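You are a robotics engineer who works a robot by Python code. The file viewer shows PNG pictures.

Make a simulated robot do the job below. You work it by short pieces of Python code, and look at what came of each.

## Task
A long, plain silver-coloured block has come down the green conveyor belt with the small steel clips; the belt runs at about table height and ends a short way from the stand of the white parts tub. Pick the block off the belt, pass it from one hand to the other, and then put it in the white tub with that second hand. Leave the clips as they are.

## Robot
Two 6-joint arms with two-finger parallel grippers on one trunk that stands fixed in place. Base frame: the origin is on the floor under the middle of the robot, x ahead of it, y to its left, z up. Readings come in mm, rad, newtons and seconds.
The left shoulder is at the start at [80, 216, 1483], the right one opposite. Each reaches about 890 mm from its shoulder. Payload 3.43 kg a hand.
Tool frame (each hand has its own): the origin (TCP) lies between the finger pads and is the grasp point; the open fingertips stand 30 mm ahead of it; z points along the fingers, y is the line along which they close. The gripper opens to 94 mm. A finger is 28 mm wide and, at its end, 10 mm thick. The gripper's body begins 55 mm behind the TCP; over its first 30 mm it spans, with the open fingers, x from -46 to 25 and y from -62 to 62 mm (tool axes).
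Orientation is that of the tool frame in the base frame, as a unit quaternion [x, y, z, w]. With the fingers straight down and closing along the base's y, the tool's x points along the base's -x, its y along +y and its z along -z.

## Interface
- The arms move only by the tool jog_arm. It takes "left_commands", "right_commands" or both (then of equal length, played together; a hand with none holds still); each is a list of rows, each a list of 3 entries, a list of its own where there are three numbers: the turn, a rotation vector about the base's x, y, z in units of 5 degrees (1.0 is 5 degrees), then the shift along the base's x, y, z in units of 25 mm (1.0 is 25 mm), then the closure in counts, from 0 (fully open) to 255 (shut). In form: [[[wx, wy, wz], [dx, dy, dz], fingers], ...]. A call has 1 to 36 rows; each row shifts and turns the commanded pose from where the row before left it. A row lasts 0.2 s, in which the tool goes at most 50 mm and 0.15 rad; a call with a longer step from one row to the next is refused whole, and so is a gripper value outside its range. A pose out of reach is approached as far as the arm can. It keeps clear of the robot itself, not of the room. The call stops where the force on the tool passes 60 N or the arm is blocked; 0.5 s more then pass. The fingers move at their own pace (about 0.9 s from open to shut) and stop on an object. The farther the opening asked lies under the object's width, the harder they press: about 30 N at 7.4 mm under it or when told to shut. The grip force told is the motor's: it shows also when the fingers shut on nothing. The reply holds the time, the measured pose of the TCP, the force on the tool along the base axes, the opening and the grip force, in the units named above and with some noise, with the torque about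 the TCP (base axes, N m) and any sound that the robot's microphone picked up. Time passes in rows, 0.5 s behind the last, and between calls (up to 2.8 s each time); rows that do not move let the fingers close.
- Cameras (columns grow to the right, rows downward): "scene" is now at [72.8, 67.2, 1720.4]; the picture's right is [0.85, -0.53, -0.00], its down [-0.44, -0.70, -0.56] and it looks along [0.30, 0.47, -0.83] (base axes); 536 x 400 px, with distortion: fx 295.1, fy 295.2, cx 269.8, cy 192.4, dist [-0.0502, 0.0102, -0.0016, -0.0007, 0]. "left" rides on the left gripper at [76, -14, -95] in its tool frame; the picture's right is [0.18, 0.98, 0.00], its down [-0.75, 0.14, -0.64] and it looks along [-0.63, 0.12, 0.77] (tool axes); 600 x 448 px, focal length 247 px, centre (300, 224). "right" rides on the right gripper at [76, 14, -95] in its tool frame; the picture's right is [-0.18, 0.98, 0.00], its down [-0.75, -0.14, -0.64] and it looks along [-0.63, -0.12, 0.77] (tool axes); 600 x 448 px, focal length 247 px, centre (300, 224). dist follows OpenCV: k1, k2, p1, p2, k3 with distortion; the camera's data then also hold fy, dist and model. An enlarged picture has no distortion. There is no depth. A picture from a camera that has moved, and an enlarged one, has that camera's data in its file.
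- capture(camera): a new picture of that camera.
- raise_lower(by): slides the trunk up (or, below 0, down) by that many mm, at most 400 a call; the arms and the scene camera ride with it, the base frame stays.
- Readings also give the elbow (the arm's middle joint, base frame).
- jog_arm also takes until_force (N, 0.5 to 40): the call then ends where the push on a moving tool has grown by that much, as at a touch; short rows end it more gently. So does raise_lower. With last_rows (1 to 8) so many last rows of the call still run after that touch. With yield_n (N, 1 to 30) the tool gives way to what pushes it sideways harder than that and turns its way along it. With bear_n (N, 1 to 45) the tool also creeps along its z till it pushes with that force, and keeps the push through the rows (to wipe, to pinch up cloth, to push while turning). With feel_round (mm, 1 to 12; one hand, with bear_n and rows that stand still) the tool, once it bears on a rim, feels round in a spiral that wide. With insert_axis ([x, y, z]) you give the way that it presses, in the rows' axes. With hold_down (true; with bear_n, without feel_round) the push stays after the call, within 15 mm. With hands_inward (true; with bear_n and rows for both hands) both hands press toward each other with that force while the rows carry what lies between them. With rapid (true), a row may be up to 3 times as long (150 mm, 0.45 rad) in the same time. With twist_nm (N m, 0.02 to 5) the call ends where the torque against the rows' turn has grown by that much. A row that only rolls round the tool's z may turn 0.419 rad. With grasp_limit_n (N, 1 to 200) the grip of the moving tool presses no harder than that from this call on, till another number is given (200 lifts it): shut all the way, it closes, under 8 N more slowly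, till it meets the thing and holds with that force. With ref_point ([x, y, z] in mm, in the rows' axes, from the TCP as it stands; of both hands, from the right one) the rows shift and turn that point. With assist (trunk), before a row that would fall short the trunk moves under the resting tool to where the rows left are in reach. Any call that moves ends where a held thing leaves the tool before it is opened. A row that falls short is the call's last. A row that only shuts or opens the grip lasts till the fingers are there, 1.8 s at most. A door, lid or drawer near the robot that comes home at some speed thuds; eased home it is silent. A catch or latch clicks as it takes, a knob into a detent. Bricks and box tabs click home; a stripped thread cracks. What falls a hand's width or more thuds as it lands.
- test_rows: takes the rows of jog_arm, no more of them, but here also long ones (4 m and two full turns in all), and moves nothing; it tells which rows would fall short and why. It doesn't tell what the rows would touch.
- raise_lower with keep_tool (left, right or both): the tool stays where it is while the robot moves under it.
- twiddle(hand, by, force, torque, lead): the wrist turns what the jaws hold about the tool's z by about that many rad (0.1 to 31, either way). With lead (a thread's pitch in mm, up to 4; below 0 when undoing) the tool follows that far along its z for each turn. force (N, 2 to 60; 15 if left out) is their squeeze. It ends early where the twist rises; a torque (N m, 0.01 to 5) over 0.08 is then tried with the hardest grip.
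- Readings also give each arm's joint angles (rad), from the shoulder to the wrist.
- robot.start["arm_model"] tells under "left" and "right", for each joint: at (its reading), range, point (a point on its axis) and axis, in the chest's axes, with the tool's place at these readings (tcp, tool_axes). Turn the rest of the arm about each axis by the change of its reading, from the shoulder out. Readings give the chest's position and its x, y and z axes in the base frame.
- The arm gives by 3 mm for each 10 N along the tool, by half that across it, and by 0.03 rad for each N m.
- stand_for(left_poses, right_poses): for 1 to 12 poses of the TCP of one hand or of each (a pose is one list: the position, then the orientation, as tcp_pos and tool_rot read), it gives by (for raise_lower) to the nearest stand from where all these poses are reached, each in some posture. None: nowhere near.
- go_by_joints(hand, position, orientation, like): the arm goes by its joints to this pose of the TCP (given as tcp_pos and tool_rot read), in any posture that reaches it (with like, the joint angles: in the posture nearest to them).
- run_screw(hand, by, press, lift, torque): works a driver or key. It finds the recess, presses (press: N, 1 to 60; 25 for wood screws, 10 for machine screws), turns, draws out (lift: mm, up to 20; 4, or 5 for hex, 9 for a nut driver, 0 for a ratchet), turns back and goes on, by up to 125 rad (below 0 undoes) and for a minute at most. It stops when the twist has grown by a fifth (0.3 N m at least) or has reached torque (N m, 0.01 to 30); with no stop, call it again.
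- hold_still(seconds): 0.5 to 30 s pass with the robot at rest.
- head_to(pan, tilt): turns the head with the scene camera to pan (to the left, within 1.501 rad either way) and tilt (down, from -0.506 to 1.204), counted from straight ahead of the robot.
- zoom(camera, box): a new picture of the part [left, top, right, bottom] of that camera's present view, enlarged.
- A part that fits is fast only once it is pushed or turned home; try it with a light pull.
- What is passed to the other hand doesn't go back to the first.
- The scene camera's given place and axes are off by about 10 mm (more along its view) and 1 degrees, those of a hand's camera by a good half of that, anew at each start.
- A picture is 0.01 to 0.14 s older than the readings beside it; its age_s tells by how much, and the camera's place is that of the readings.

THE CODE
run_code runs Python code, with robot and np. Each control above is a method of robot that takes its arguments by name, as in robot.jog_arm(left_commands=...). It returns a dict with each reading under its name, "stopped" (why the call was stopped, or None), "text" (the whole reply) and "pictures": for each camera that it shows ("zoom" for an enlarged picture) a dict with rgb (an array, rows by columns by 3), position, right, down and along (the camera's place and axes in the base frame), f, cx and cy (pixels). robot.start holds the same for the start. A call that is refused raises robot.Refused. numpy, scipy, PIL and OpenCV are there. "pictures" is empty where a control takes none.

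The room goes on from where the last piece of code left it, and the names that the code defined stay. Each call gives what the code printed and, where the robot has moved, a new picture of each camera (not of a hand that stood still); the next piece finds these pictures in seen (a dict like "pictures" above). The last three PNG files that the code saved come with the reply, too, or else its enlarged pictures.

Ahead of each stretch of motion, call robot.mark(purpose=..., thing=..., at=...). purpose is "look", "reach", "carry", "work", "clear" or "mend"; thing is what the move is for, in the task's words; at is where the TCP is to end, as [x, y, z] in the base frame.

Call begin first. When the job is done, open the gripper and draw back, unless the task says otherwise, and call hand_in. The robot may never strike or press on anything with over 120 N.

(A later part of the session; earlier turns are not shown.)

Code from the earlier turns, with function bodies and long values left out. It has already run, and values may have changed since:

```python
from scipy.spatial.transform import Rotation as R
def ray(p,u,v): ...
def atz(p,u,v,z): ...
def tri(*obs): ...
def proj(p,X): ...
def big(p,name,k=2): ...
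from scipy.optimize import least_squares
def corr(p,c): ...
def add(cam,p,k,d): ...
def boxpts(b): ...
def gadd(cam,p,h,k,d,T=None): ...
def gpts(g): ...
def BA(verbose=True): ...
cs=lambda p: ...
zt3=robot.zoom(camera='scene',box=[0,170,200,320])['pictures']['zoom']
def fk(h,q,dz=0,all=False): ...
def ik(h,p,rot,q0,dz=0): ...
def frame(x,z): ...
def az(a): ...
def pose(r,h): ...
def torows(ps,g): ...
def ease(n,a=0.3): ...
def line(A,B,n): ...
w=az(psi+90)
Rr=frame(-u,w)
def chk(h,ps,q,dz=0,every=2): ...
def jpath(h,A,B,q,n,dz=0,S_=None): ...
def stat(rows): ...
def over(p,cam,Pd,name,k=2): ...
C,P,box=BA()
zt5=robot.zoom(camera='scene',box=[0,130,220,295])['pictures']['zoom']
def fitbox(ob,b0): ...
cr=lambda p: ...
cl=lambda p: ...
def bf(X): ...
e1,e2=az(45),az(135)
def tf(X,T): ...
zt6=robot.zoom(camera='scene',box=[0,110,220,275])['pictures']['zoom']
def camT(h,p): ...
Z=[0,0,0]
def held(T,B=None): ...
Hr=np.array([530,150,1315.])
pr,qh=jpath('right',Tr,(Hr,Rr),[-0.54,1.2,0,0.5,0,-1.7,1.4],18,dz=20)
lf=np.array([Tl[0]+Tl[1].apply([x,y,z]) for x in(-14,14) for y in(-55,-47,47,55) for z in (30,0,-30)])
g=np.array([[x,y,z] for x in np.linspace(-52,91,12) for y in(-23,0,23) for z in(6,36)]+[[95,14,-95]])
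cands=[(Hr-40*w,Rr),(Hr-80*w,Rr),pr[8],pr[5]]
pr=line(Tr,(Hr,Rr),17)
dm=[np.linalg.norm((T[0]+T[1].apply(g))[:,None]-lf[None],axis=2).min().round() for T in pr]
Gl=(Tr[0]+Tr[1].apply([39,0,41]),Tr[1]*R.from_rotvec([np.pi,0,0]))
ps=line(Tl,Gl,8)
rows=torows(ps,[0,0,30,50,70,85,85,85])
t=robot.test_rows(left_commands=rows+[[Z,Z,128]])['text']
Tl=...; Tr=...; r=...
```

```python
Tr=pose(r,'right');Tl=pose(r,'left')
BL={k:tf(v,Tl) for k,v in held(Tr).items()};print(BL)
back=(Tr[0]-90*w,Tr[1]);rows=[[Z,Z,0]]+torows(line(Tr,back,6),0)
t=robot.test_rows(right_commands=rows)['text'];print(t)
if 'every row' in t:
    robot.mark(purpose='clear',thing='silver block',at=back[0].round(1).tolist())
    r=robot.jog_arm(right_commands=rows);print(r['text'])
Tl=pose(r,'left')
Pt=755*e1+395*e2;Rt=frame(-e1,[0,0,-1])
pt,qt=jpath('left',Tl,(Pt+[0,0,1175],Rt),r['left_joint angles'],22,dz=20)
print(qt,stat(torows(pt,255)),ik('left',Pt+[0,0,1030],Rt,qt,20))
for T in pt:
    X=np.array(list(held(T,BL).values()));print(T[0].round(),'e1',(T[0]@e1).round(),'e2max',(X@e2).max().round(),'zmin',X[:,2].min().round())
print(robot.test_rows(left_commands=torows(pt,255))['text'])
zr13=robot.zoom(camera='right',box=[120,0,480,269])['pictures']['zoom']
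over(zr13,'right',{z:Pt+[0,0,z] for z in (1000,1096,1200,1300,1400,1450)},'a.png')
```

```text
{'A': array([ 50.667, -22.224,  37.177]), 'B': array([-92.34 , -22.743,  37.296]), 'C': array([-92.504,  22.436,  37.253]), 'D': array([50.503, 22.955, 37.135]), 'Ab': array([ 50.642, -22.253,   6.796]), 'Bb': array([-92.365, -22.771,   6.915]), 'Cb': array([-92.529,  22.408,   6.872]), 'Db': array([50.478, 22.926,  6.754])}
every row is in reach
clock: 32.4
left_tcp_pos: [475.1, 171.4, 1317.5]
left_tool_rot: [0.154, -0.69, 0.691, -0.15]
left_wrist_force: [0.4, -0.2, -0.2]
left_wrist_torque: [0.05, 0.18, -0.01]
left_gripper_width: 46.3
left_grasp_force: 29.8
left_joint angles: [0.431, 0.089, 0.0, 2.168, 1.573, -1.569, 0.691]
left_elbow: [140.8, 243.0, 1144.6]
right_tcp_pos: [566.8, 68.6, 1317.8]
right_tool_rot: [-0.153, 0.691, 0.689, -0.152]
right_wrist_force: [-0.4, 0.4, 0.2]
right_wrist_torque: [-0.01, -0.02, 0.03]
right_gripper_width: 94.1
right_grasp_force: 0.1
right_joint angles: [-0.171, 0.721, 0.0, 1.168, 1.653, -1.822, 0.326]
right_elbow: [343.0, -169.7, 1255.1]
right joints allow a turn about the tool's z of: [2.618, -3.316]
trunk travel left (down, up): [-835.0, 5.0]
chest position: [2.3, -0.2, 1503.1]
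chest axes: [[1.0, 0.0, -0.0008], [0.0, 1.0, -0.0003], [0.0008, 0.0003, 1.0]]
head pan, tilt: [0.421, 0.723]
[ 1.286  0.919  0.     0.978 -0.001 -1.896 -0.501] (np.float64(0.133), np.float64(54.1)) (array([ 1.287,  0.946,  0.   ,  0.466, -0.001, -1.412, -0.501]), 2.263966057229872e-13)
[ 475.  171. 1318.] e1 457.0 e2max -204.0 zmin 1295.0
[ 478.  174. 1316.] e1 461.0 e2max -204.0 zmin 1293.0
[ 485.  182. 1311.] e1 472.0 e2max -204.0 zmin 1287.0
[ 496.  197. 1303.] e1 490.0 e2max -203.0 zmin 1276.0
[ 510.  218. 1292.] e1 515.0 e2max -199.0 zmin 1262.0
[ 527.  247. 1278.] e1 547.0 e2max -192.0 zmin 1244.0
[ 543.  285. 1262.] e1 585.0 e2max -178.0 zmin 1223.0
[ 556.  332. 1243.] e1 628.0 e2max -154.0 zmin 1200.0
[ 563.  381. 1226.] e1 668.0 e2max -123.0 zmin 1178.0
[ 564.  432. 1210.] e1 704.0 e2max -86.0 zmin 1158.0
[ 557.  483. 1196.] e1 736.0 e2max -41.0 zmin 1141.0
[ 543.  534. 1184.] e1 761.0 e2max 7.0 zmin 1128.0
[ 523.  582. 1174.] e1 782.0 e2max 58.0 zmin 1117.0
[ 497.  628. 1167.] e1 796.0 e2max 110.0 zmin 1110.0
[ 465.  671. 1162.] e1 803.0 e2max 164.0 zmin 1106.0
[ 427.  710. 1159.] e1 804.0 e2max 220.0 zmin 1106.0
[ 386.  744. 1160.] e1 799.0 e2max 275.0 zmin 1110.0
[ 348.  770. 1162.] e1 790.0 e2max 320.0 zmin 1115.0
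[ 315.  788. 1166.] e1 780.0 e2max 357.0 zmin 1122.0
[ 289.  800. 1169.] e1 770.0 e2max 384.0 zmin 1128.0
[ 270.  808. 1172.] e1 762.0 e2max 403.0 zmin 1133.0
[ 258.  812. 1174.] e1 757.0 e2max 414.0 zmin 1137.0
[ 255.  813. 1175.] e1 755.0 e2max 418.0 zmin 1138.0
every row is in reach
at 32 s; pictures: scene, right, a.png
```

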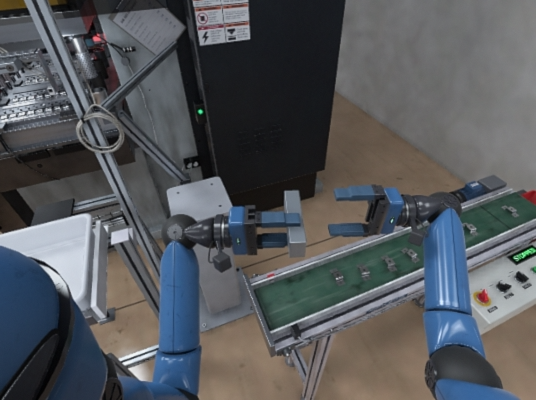

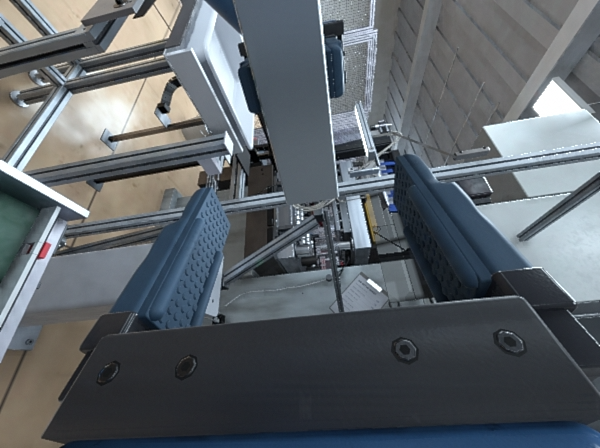

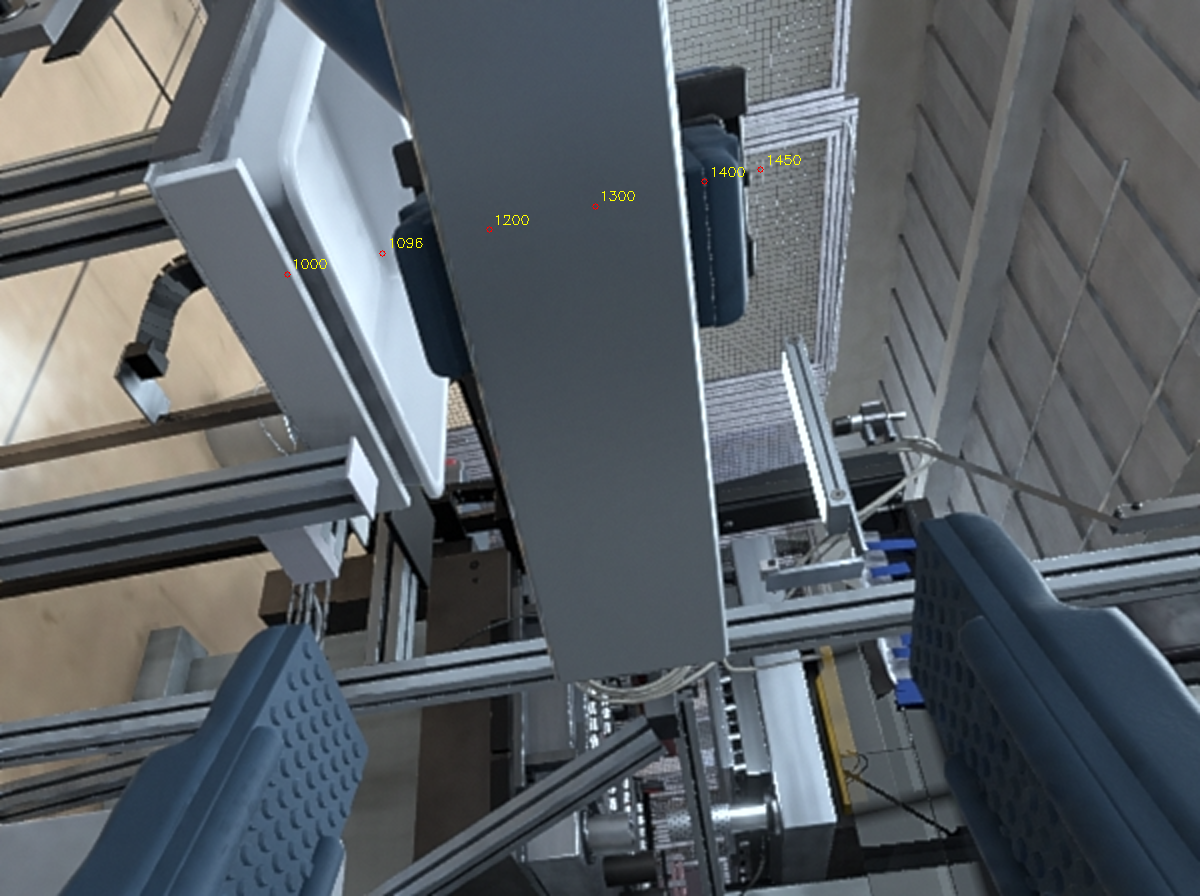

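```python
qa,_=ik('left',Tl[0],Tl[1],r['left_joint angles'],20);qb,eb=ik('left',Pt+[0,0,1180],Rt,qt,20)
pt=[]
for s_ in ease(27,0.25):
    q=qa+(qb-qa)*s_;q[1]+=0.115*np.sin(np.pi*s_**1.45);q[3]+=0.04*np.sin(np.pi*s_)
    pt.append(fk('left',q,20))
rows=torows(pt,255);print(stat(rows),eb)
zm=[]
for T in pt:
    X=np.array(list(held(T,BL).values()));zm.append(X[:,2].min());print(T[0].round(),'e1max',(X@e1).max().round(),'e2max',(X@e2).max().round(),'zmin',X[:,2].min().round())
t=robot.test_rows(left_commands=rows)['text'];print(t)
print('rim check',tri((cs(zt3),242,103),(cr(zr13),438/2,492/2)),tri((cs(zt3),255,340.5),(cr(zr13),240/2,169/2)))
if 'every row' in t and min(zm)>1138 and stat(rows)[1]<50:
    robot.mark(purpose='carry',thing='silver block',at=(Pt+[0,0,1042]).round(1).tolist())
    r=robot.jog_arm(left_commands=rows);print(r['text'])
```

```text
(np.float64(0.112), np.float64(43.0)) 1.0384657287129612e-12
[ 475.  171. 1318.] e1max 542.0 e2max -204.0 zmin 1295.0
[ 477.  173. 1316.] e1max 544.0 e2max -204.0 zmin 1293.0
[ 482.  179. 1313.] e1max 553.0 e2max -204.0 zmin 1289.0
[ 491.  190. 1309.] e1max 568.0 e2max -203.0 zmin 1283.0
[ 502.  205. 1303.] e1max 589.0 e2max -202.0 zmin 1274.0
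[ 516.  227. 1296.] e1max 616.0 e2max -198.0 zmin 1263.0
[ 531.  254. 1288.] e1max 648.0 e2max -190.0 zmin 1252.0
[ 547.  289. 1281.] e1max 686.0 e2max -178.0 zmin 1239.0
[ 560.  327. 1274.] e1max 723.0 e2max -160.0 zmin 1229.0
[ 570.  367. 1269.] e1max 760.0 e2max -139.0 zmin 1220.0
[ 576.  408. 1266.] e1max 795.0 e2max -113.0 zmin 1212.0
[ 577.  450. 1263.] e1max 827.0 e2max -83.0 zmin 1207.0
[ 575.  493. 1261.] e1max 856.0 e2max -48.0 zmin 1202.0
[ 567.  535. 1259.] e1max 881.0 e2max -11.0 zmin 1199.0
[ 556.  576. 1257.] e1max 902.0 e2max 28.0 zmin 1196.0
[ 540.  615. 1255.] e1max 919.0 e2max 69.0 zmin 1193.0
[ 519.  653. 1251.] e1max 931.0 e2max 111.0 zmin 1189.0
[ 494.  687. 1246.] e1max 938.0 e2max 155.0 zmin 1185.0
[ 466.  718. 1239.] e1max 939.0 e2max 198.0 zmin 1180.0
[ 434.  745. 1231.] e1max 935.0 e2max 242.0 zmin 1174.0
[ 399.  768. 1221.] e1max 926.0 e2max 283.0 zmin 1168.0
[ 363.  786. 1211.] e1max 911.0 e2max 322.0 zmin 1161.0
[ 330.  797. 1201.] e1max 895.0 e2max 353.0 zmin 1155.0
[ 304.  805. 1193.] e1max 880.0 e2max 378.0 zmin 1150.0
[ 282.  809. 1187.] e1max 866.0 e2max 396.0 zmin 1147.0
[ 267.  812. 1183.] e1max 856.0 e2max 408.0 zmin 1144.0
[ 258.  813. 1181.] e1max 850.0 e2max 416.0 zmin 1143.0
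[ 255.  813. 1180.] e1max 848.0 e2max 418.0 zmin 1143.0
every row is in reach
rim check (array([ 473.749,  839.618, 1096.481]), [2.3, 2.3]) (array([ 259.145,  591.528, 1070.215]), [0.1, 0.1])
clock: 38.8
left_tcp_pos: [252.9, 812.4, 1180.2]
left_tool_rot: [-0.379, 0.925, -0.003, -0.001]
left_wrist_force: [0.0, 0.0, 0.4]
left_wrist_torque: [-0.09, 0.11, -0.04]
left_gripper_width: 46.3
left_grasp_force: 29.3
left_joint angles: [1.288, 0.922, 0.0, 0.993, 0.002, -1.922, -0.51]
left_elbow: [168.3, 516.5, 1314.1]
right_tcp_pos: [565.6, 70.0, 1318.1]
right_tool_rot: [-0.153, 0.692, 0.689, -0.152]
right_wrist_force: [-0.3, 0.3, 0.3]
right_wrist_torque: [-0.01, 0.0, 0.02]
right_gripper_width: 94.1
right_grasp_force: 0.0
right_joint angles: [-0.171, 0.721, 0.0, 1.168, 1.653, -1.822, 0.326]
right_elbow: [343.0, -169.7, 1255.1]
left joints allow a turn about the tool's z of: [2.443, -3.491]
trunk travel left (down, up): [-835.0, 5.0]
chest position: [0.9, 1.4, 1502.5]
chest axes: [[1.0, 0.0, -0.0005], [0.0, 1.0, -0.0011], [0.0005, 0.0011, 1.0]]
head pan, tilt: [0.421, 0.723]
at 39 s; pictures: scene, left
```

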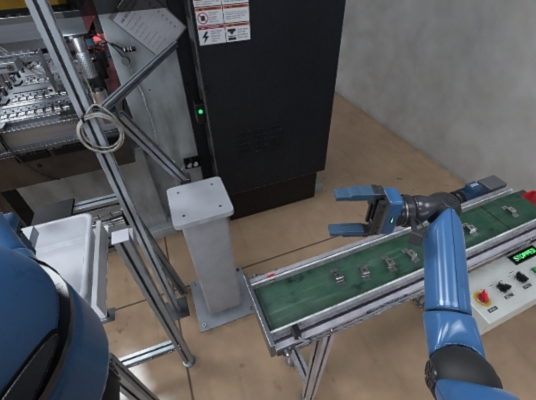

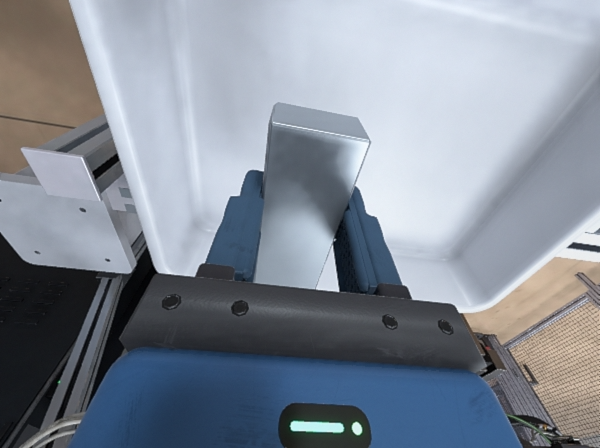

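```python
zr14=robot.zoom(camera='right',box=[150,0,330,165])['pictures']['zoom'];big(zr14,'a.png')
zs14=robot.zoom(camera='scene',box=[40,265,150,347])['pictures']['zoom'];big(zs14,'b.png')
l14=robot.capture(camera='left')['pictures']['left'];Tl=pose(r,'left')
Pd={k:v for k,v in held(Tl,BL).items()};Pd.update({k+'_':v-[0,0,136] for k,v in held(Tl,BL).items() if len(k)==1})
over(l14,'left',Pd,'c.png')
```

```text
at 39 s; pictures: a.png, b.png, c.png
```

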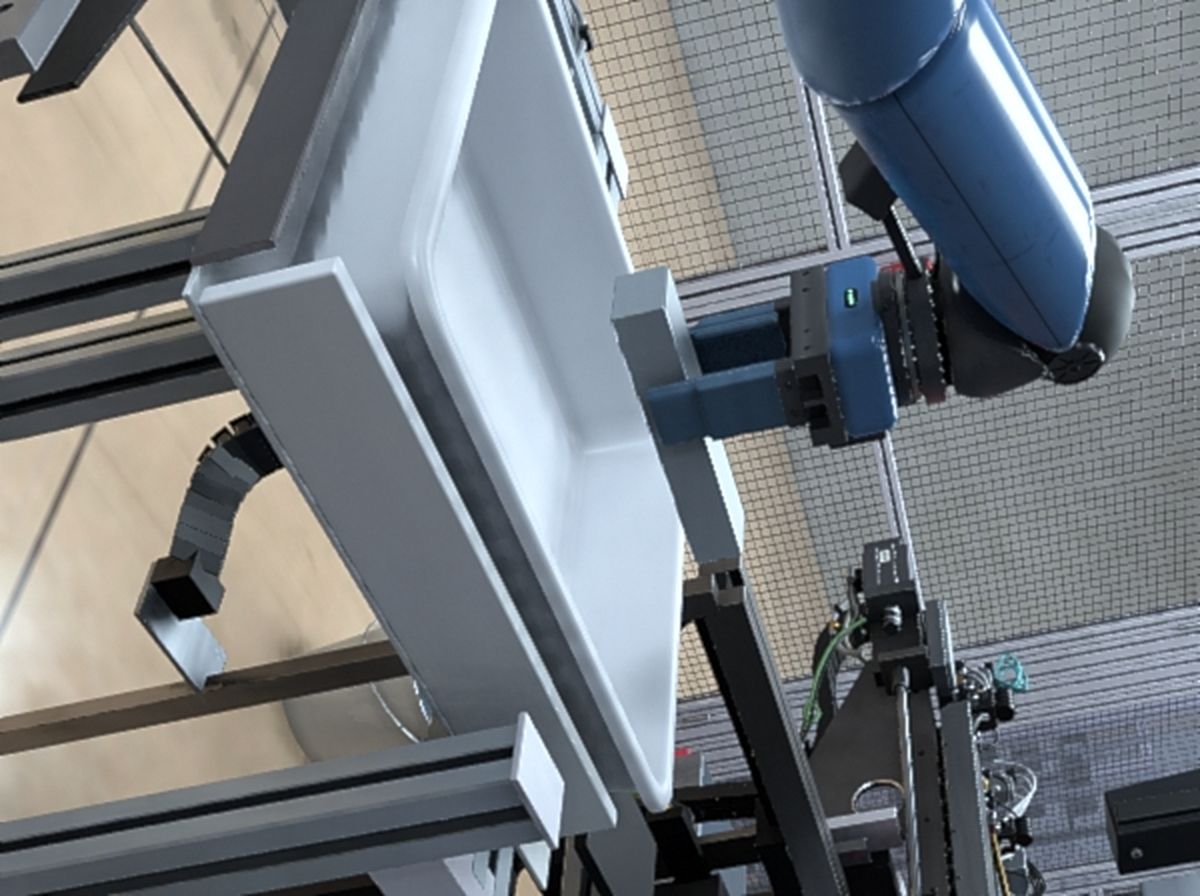

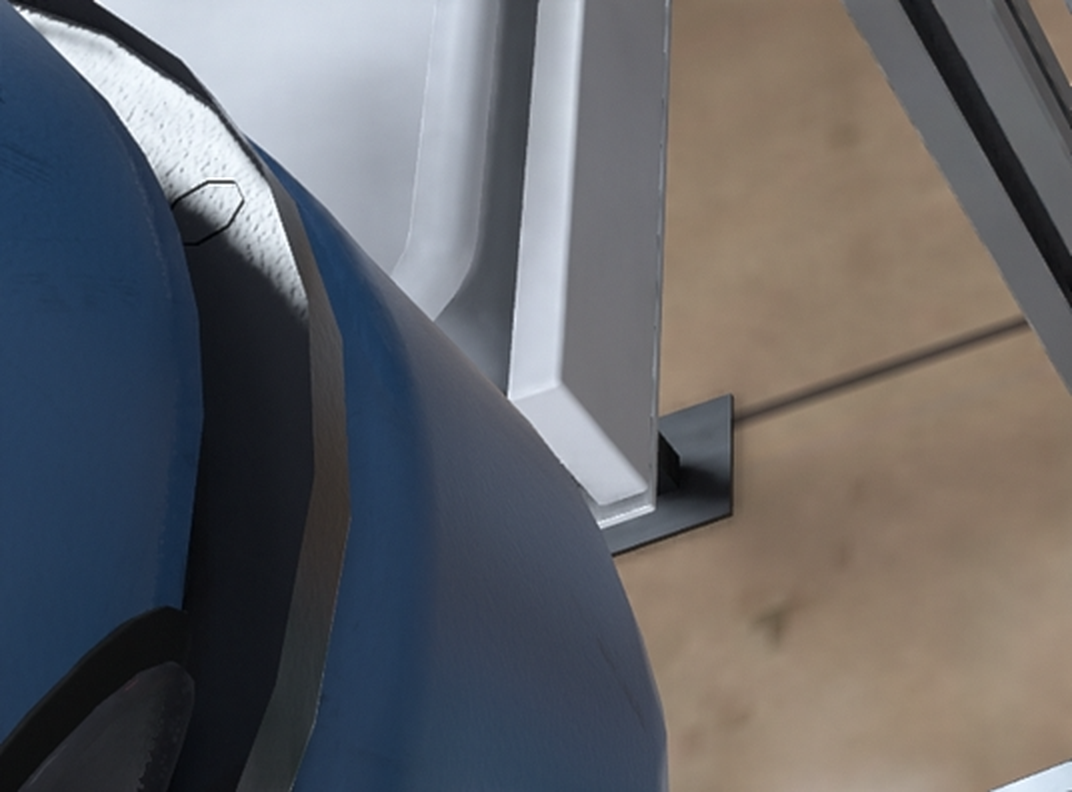

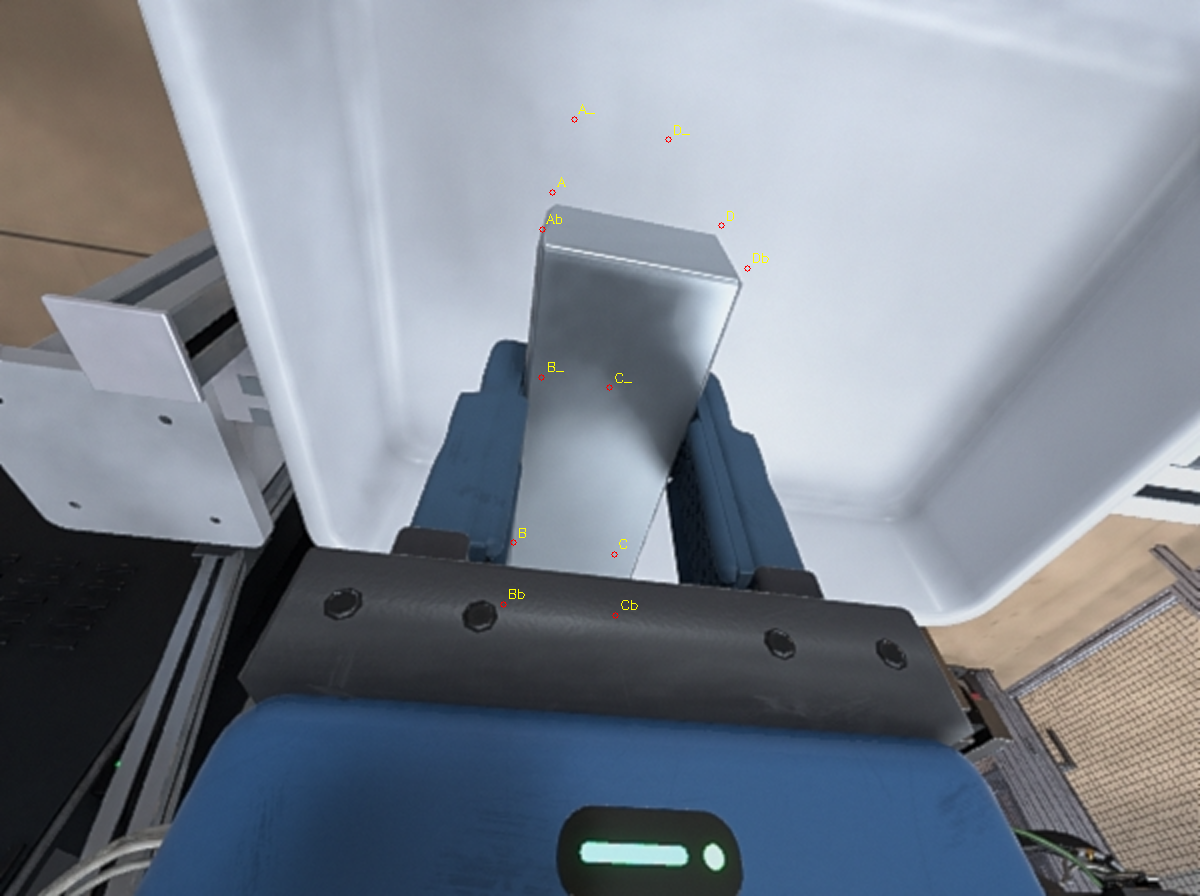

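```python
print('guard top',tri((cs(zs14),561/2,385/2),(cr(zr14),335/2,272/2)))
print('guard bot',tri((cs(zs14),647/2,489/2),(cr(zr14),199/2,304/2)))
print('shelf corner',tri((cs(zs14),654/2,505/2),(cr(zr14),188/2,292/2)))
print('guard far',tri((cs(zt3),541/2,238/2),(cr(zr14),613/2,828/2)))
for z in (995,1000,1005,1010,1015):
    print(z,'floor far edge',[(atz(cs(p),u_/2,v_/2,z)@e1).round() for p,u_,v_ in [(zt3,300,383),(zt5,150,375),(zt6,150,440)]],[(atz(cl(l14),u_/2,v_/2,z)@e1).round() for u_,v_ in [(820,500)]])
ob=[('left',l14,2,{'A':(551,204),'D':(718,235),'Ab':(540,242),'Db':(743,281)}),('right',zr14,2,{'D':(613,276),'A':(612,319),'Db':(667,267),'Ab':(666,308),'B':(699,564),'Bb':(741,557)})]
def fb(x):
    B={k:R.from_rotvec([0,x[2],0]).apply(v-[0,0,20])+[x[0],0,20+x[1]] for k,v in BL.items()};Pq=held(Tl,B)
    return np.concatenate([proj(corr(p,C[c]),Pq[n])-np.array(uv)/k+(x[3:5] if c=='right' else 0) for c,p,k,d in ob for n,uv in d.items()])
s=least_squares(fb,np.zeros(5));print(s.x,np.degrees(s.x[2]),s.fun.round(1))
```

```text
guard top (array([ 258.536,  588.831, 1073.068]), [0.2, 0.2])
guard bot (array([ 258.348,  589.8  , 1010.938]), [0.6, 0.6])
shelf corner (array([ 255.66 ,  584.514, 1010.387]), [0.8, 0.8])
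guard far (array([ 483.23 ,  816.158, 1070.691]), [0.6, 0.6])
995 floor far edge [np.float64(931.0), np.float64(917.0), np.float64(919.0)] [np.float64(933.0)]
1000 floor far edge [np.float64(925.0), np.float64(909.0), np.float64(912.0)] [np.float64(928.0)]
1005 floor far edge [np.float64(920.0), np.float64(902.0), np.float64(904.0)] [np.float64(923.0)]
1010 floor far edge [np.float64(914.0), np.float64(895.0), np.float64(897.0)] [np.float64(919.0)]
1015 floor far edge [np.float64(909.0), np.float64(888.0), np.float64(889.0)] [np.float64(914.0)]
[-2.601 -0.772 -0.003 -0.065 -1.785] -0.14806660808202327 [-0.2 -0.4 -0.   0.6  0.1  0.1  0.2 -0.4  1.1  1.  -0.7  0.8  0.7 -0.7
 -0.3  0.1 -1.7  0.   0.9 -1.2]
at 39 s; pictures: none, as the robot has not moved
```

```python
Pt=np.r_[Tl[0][:2],0]
rows=torows(line(Tl,(Pt+[0,0,1061],Rt),8),255)
t=robot.test_rows(left_commands=rows+[[Z,[0,0,-1],255]])['text'];print(t)
def brief(r): print(r['stopped'],r['left_tcp_pos'],np.degrees((pose(r,'left')[1]*Rt.inv()).as_rotvec()),'F',r['left_wrist_force'],'T',r['left_wrist_torque'],'T.e2',np.array(r['left_wrist_torque'])@e2,r['left_joint angles'])
if 'every row' in t:
    robot.mark(purpose='carry',thing='silver block',at=(Pt+[0,0,1050]).round(1).tolist())
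    r=robot.jog_arm(left_commands=rows);brief(r)
    if r['stopped'] is None and abs(np.array(r['left_wrist_torque'])@e2-0.13)<0.07:
        d=(1050-r['left_tcp_pos'][2])/25
        r=robot.jog_arm(left_commands=[[Z,[0,0,d*k],255] for k in (0.35,0.3,0.2,0.15)],until_force=4);brief(r)
    print(r['text'])
    zl15=robot.zoom(camera='left',box=[200,50,440,229])['pictures']['zoom'];big(zl15,'a.png')
```

```text
every row is in reach
None [253.0, 812.4, 1060.9] [-0.088  0.212 -0.078] F [-0.3, 0.3, 0.3] T [-0.05, 0.06, -0.01] T.e2 0.07778174593052023 [1.288, 0.883, 0.0, 0.696, -0.002, -1.581, -0.503]
None [254.4, 812.1, 1050.6] [-0.088  0.212 -0.078] F [0.0, -1.1, 0.5] T [-0.05, 0.08, 0.02] T.e2 0.09192388155425119 [1.288, 0.89, 0.0, 0.648, -0.002, -1.541, -0.503]
clock: 42.0
left_tcp_pos: [254.4, 812.1, 1050.6]
left_tool_rot: [-0.382, 0.924, 0.0, -0.002]
left_wrist_force: [0.0, -1.1, 0.5]
left_wrist_torque: [-0.05, 0.08, 0.02]
left_gripper_width: 46.3
left_grasp_force: 30.4
left_joint angles: [1.288, 0.89, 0.0, 0.648, -0.002, -1.541, -0.503]
left_elbow: [166.4, 507.3, 1302.8]
right_tcp_pos: [565.8, 69.9, 1318.0]
right_tool_rot: [-0.153, 0.692, 0.689, -0.152]
right_wrist_force: [-1.0, -0.4, 0.4]
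right_wrist_torque: [0.01, 0.0, 0.0]
right_gripper_width: 94.1
right_grasp_force: 0.1
right_joint angles: [-0.171, 0.721, 0.0, 1.168, 1.653, -1.822, 0.326]
right_elbow: [343.0, -169.7, 1255.1]
left joints allow a turn about the tool's z of: [2.443, -3.491]
trunk travel left (down, up): [-835.0, 5.0]
chest position: [1.0, 1.3, 1502.5]
chest axes: [[1.0, 0.0, -0.0006], [0.0, 1.0, -0.001], [0.0006, 0.001, 1.0]]
head pan, tilt: [0.421, 0.723]
at 42 s; pictures: scene, left, a.png
```

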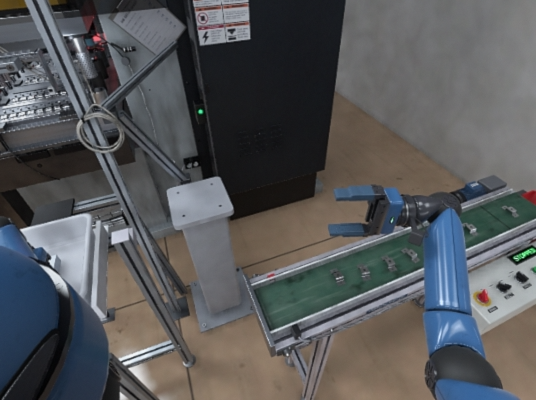

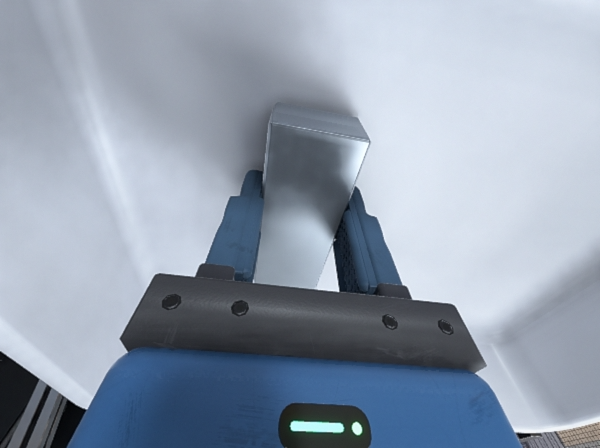

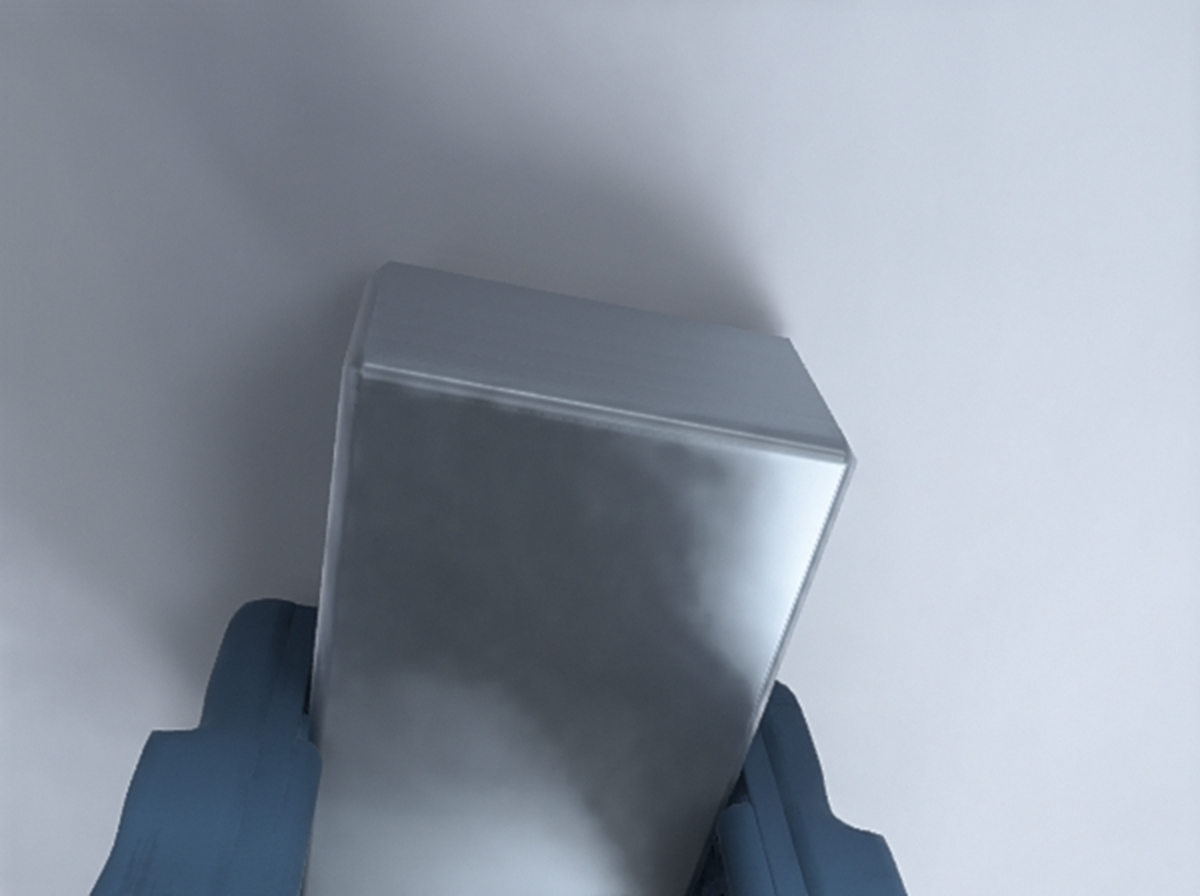

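```python
r=robot.jog_arm(left_commands=[[Z,[0,0,-1.5/25],255]]*2,until_force=4);brief(r)
zl16=robot.zoom(camera='left',box=[200,50,440,229])['pictures']['zoom'];big(zl16,'a.png')
```

```text
None [253.4, 815.2, 1048.8] [ 0.018  0.256 -0.078] F [0.9, 0.9, -0.6] T [-0.17, 0.13, 0.04] T.e2 0.21213203435596428 [1.288, 0.901, 0.0, 0.621, -0.002, -1.524, -0.503]
at 43 s; pictures: scene, a.png
```

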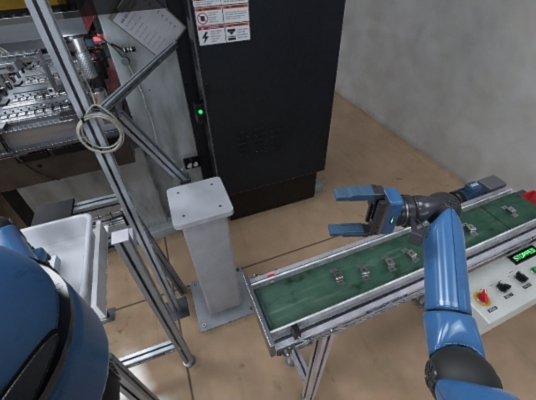

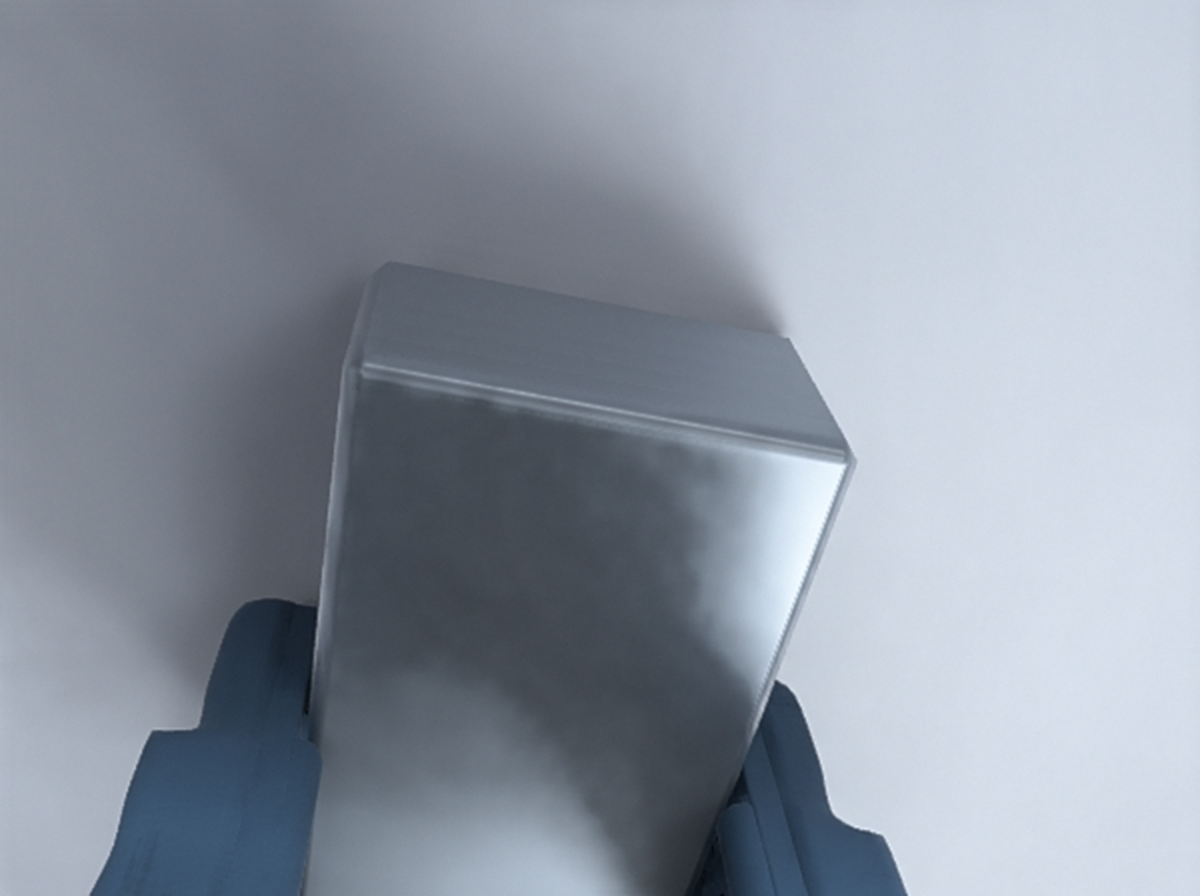

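```python
Tl=pose(r,'left');rest=held(Tl,BL)
up=(np.r_[Tl[0][:2],1190],Rt)
rows=[[Z,Z,0]]+torows(line(Tl,up,7),0)
t=robot.test_rows(left_commands=rows)['text'];print(t)
if 'every row' in t:
    robot.mark(purpose='clear',thing='silver block',at=up[0].round(1).tolist())
    r=robot.jog_arm(left_commands=rows);print(r['text'])
    l17=robot.capture(camera='left')['pictures']['left'];over(l17,'left',rest,'a.png')
    zs17=robot.zoom(camera='scene',box=[240,160,536,380])['pictures']['zoom'];over(zs17,'scene',{k:v for k,v in P.items() if k[0] in 'nf'},'b.png')
    zt7=robot.zoom(camera='scene',box=[0,170,200,320])['pictures']['zoom'];over(zt7,'scene',{'rim':[476.45,842.7,1096]},'c.png')
```

```text
every row is in reach
clock: 46.9
left_tcp_pos: [253.9, 813.1, 1188.9]
left_tool_rot: [-0.386, 0.923, 0.0, 0.002]
left_wrist_force: [-0.6, -0.4, -0.6]
left_wrist_torque: [0.0, -0.01, -0.03]
left_gripper_width: 94.0
left_grasp_force: 0.0
left_joint angles: [1.292, 0.927, 0.0, 1.014, 0.005, -1.937, -0.497]
left_elbow: [164.2, 517.0, 1314.3]
right_tcp_pos: [566.4, 68.9, 1317.4]
right_tool_rot: [-0.153, 0.692, 0.689, -0.152]
right_wrist_force: [0.5, -0.3, 0.6]
right_wrist_torque: [0.02, 0.0, -0.03]
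right_gripper_width: 94.1
right_grasp_force: 0.0
right_joint angles: [-0.171, 0.721, 0.0, 1.168, 1.653, -1.822, 0.326]
right_elbow: [343.0, -169.7, 1255.1]
left joints allow a turn about the tool's z of: [2.443, -3.491]
trunk travel left (down, up): [-835.0, 5.0]
chest position: [0.3, 0.4, 1502.6]
chest axes: [[1.0, 0.0, -0.0002], [0.0, 1.0, -0.0001], [0.0002, 0.0001, 1.0]]
head pan, tilt: [0.421, 0.723]
at 47 s; pictures: scene, left, a.png, b.png, c.png
```

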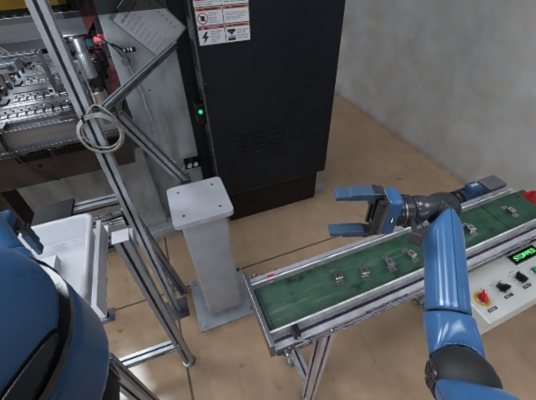

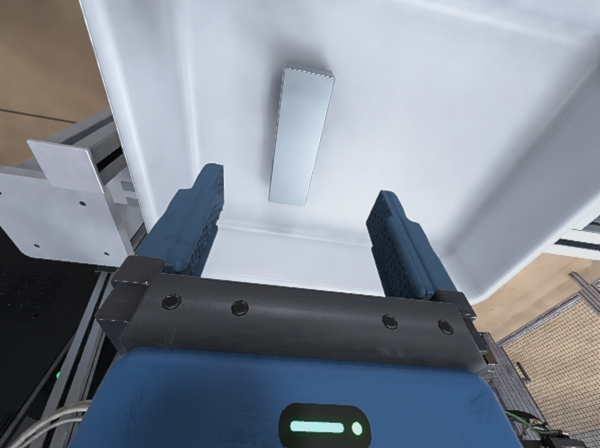

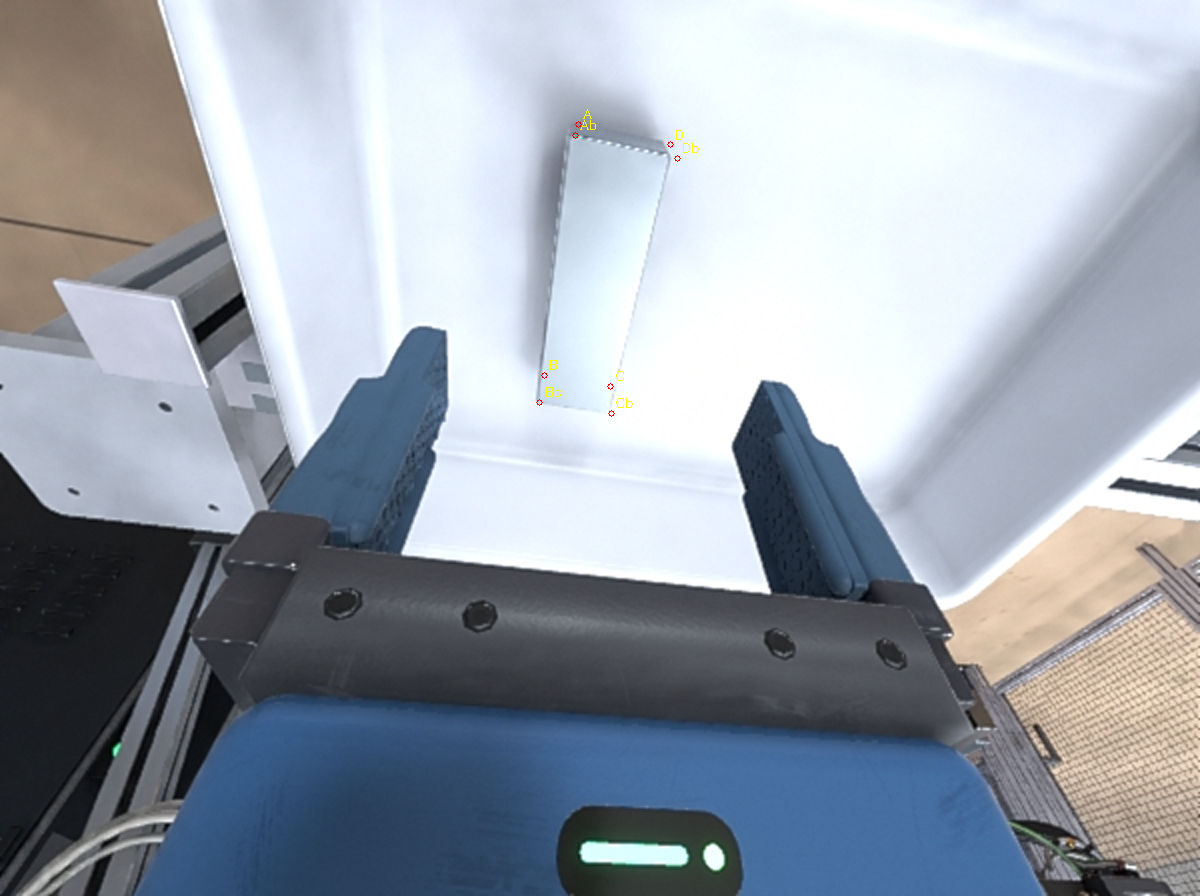

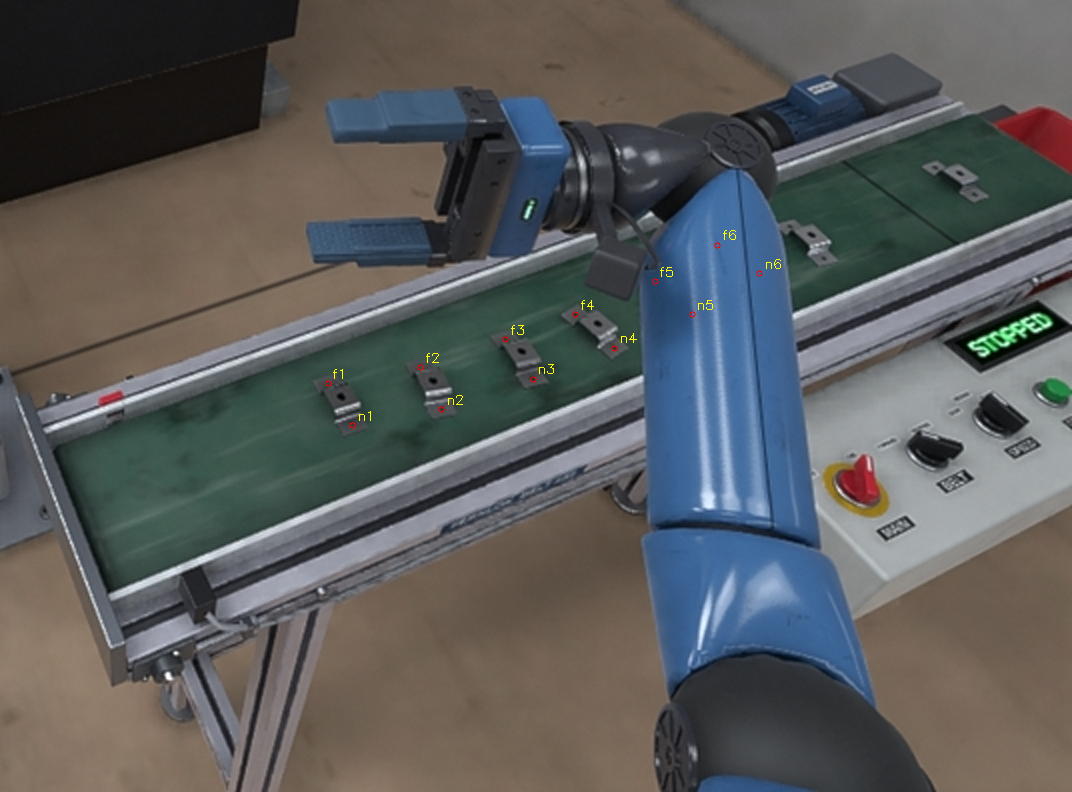

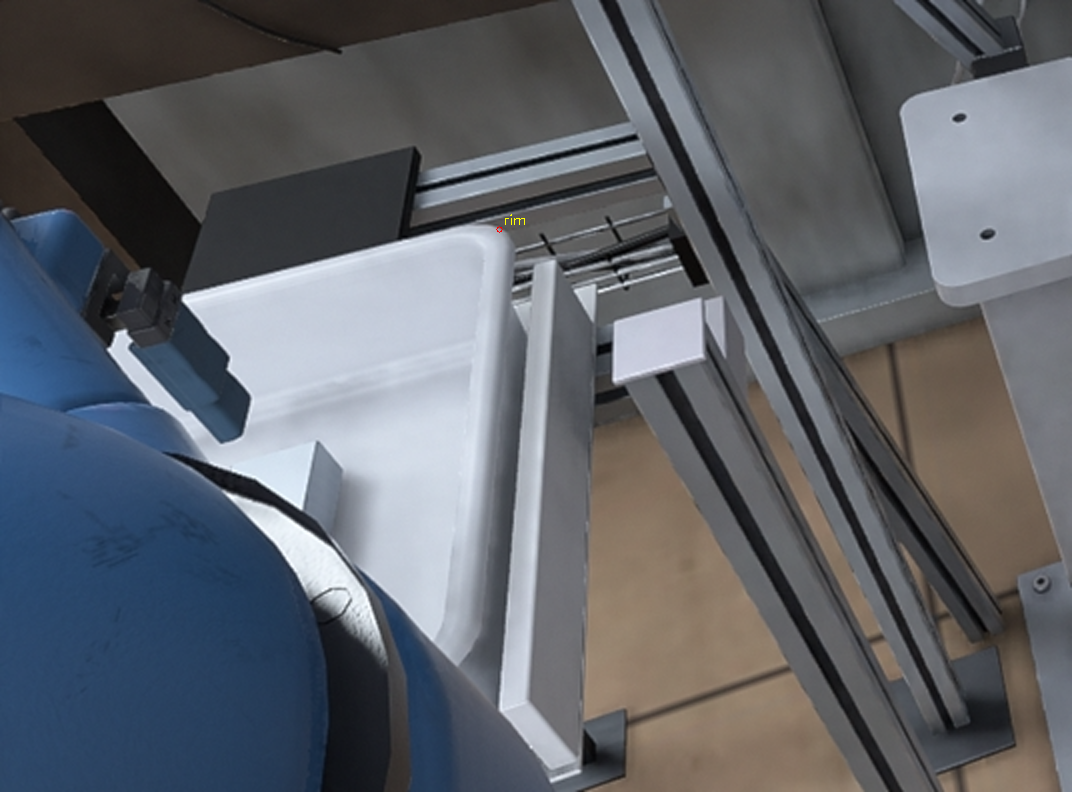

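Request:
hand_in()

```text
Handed in.
```

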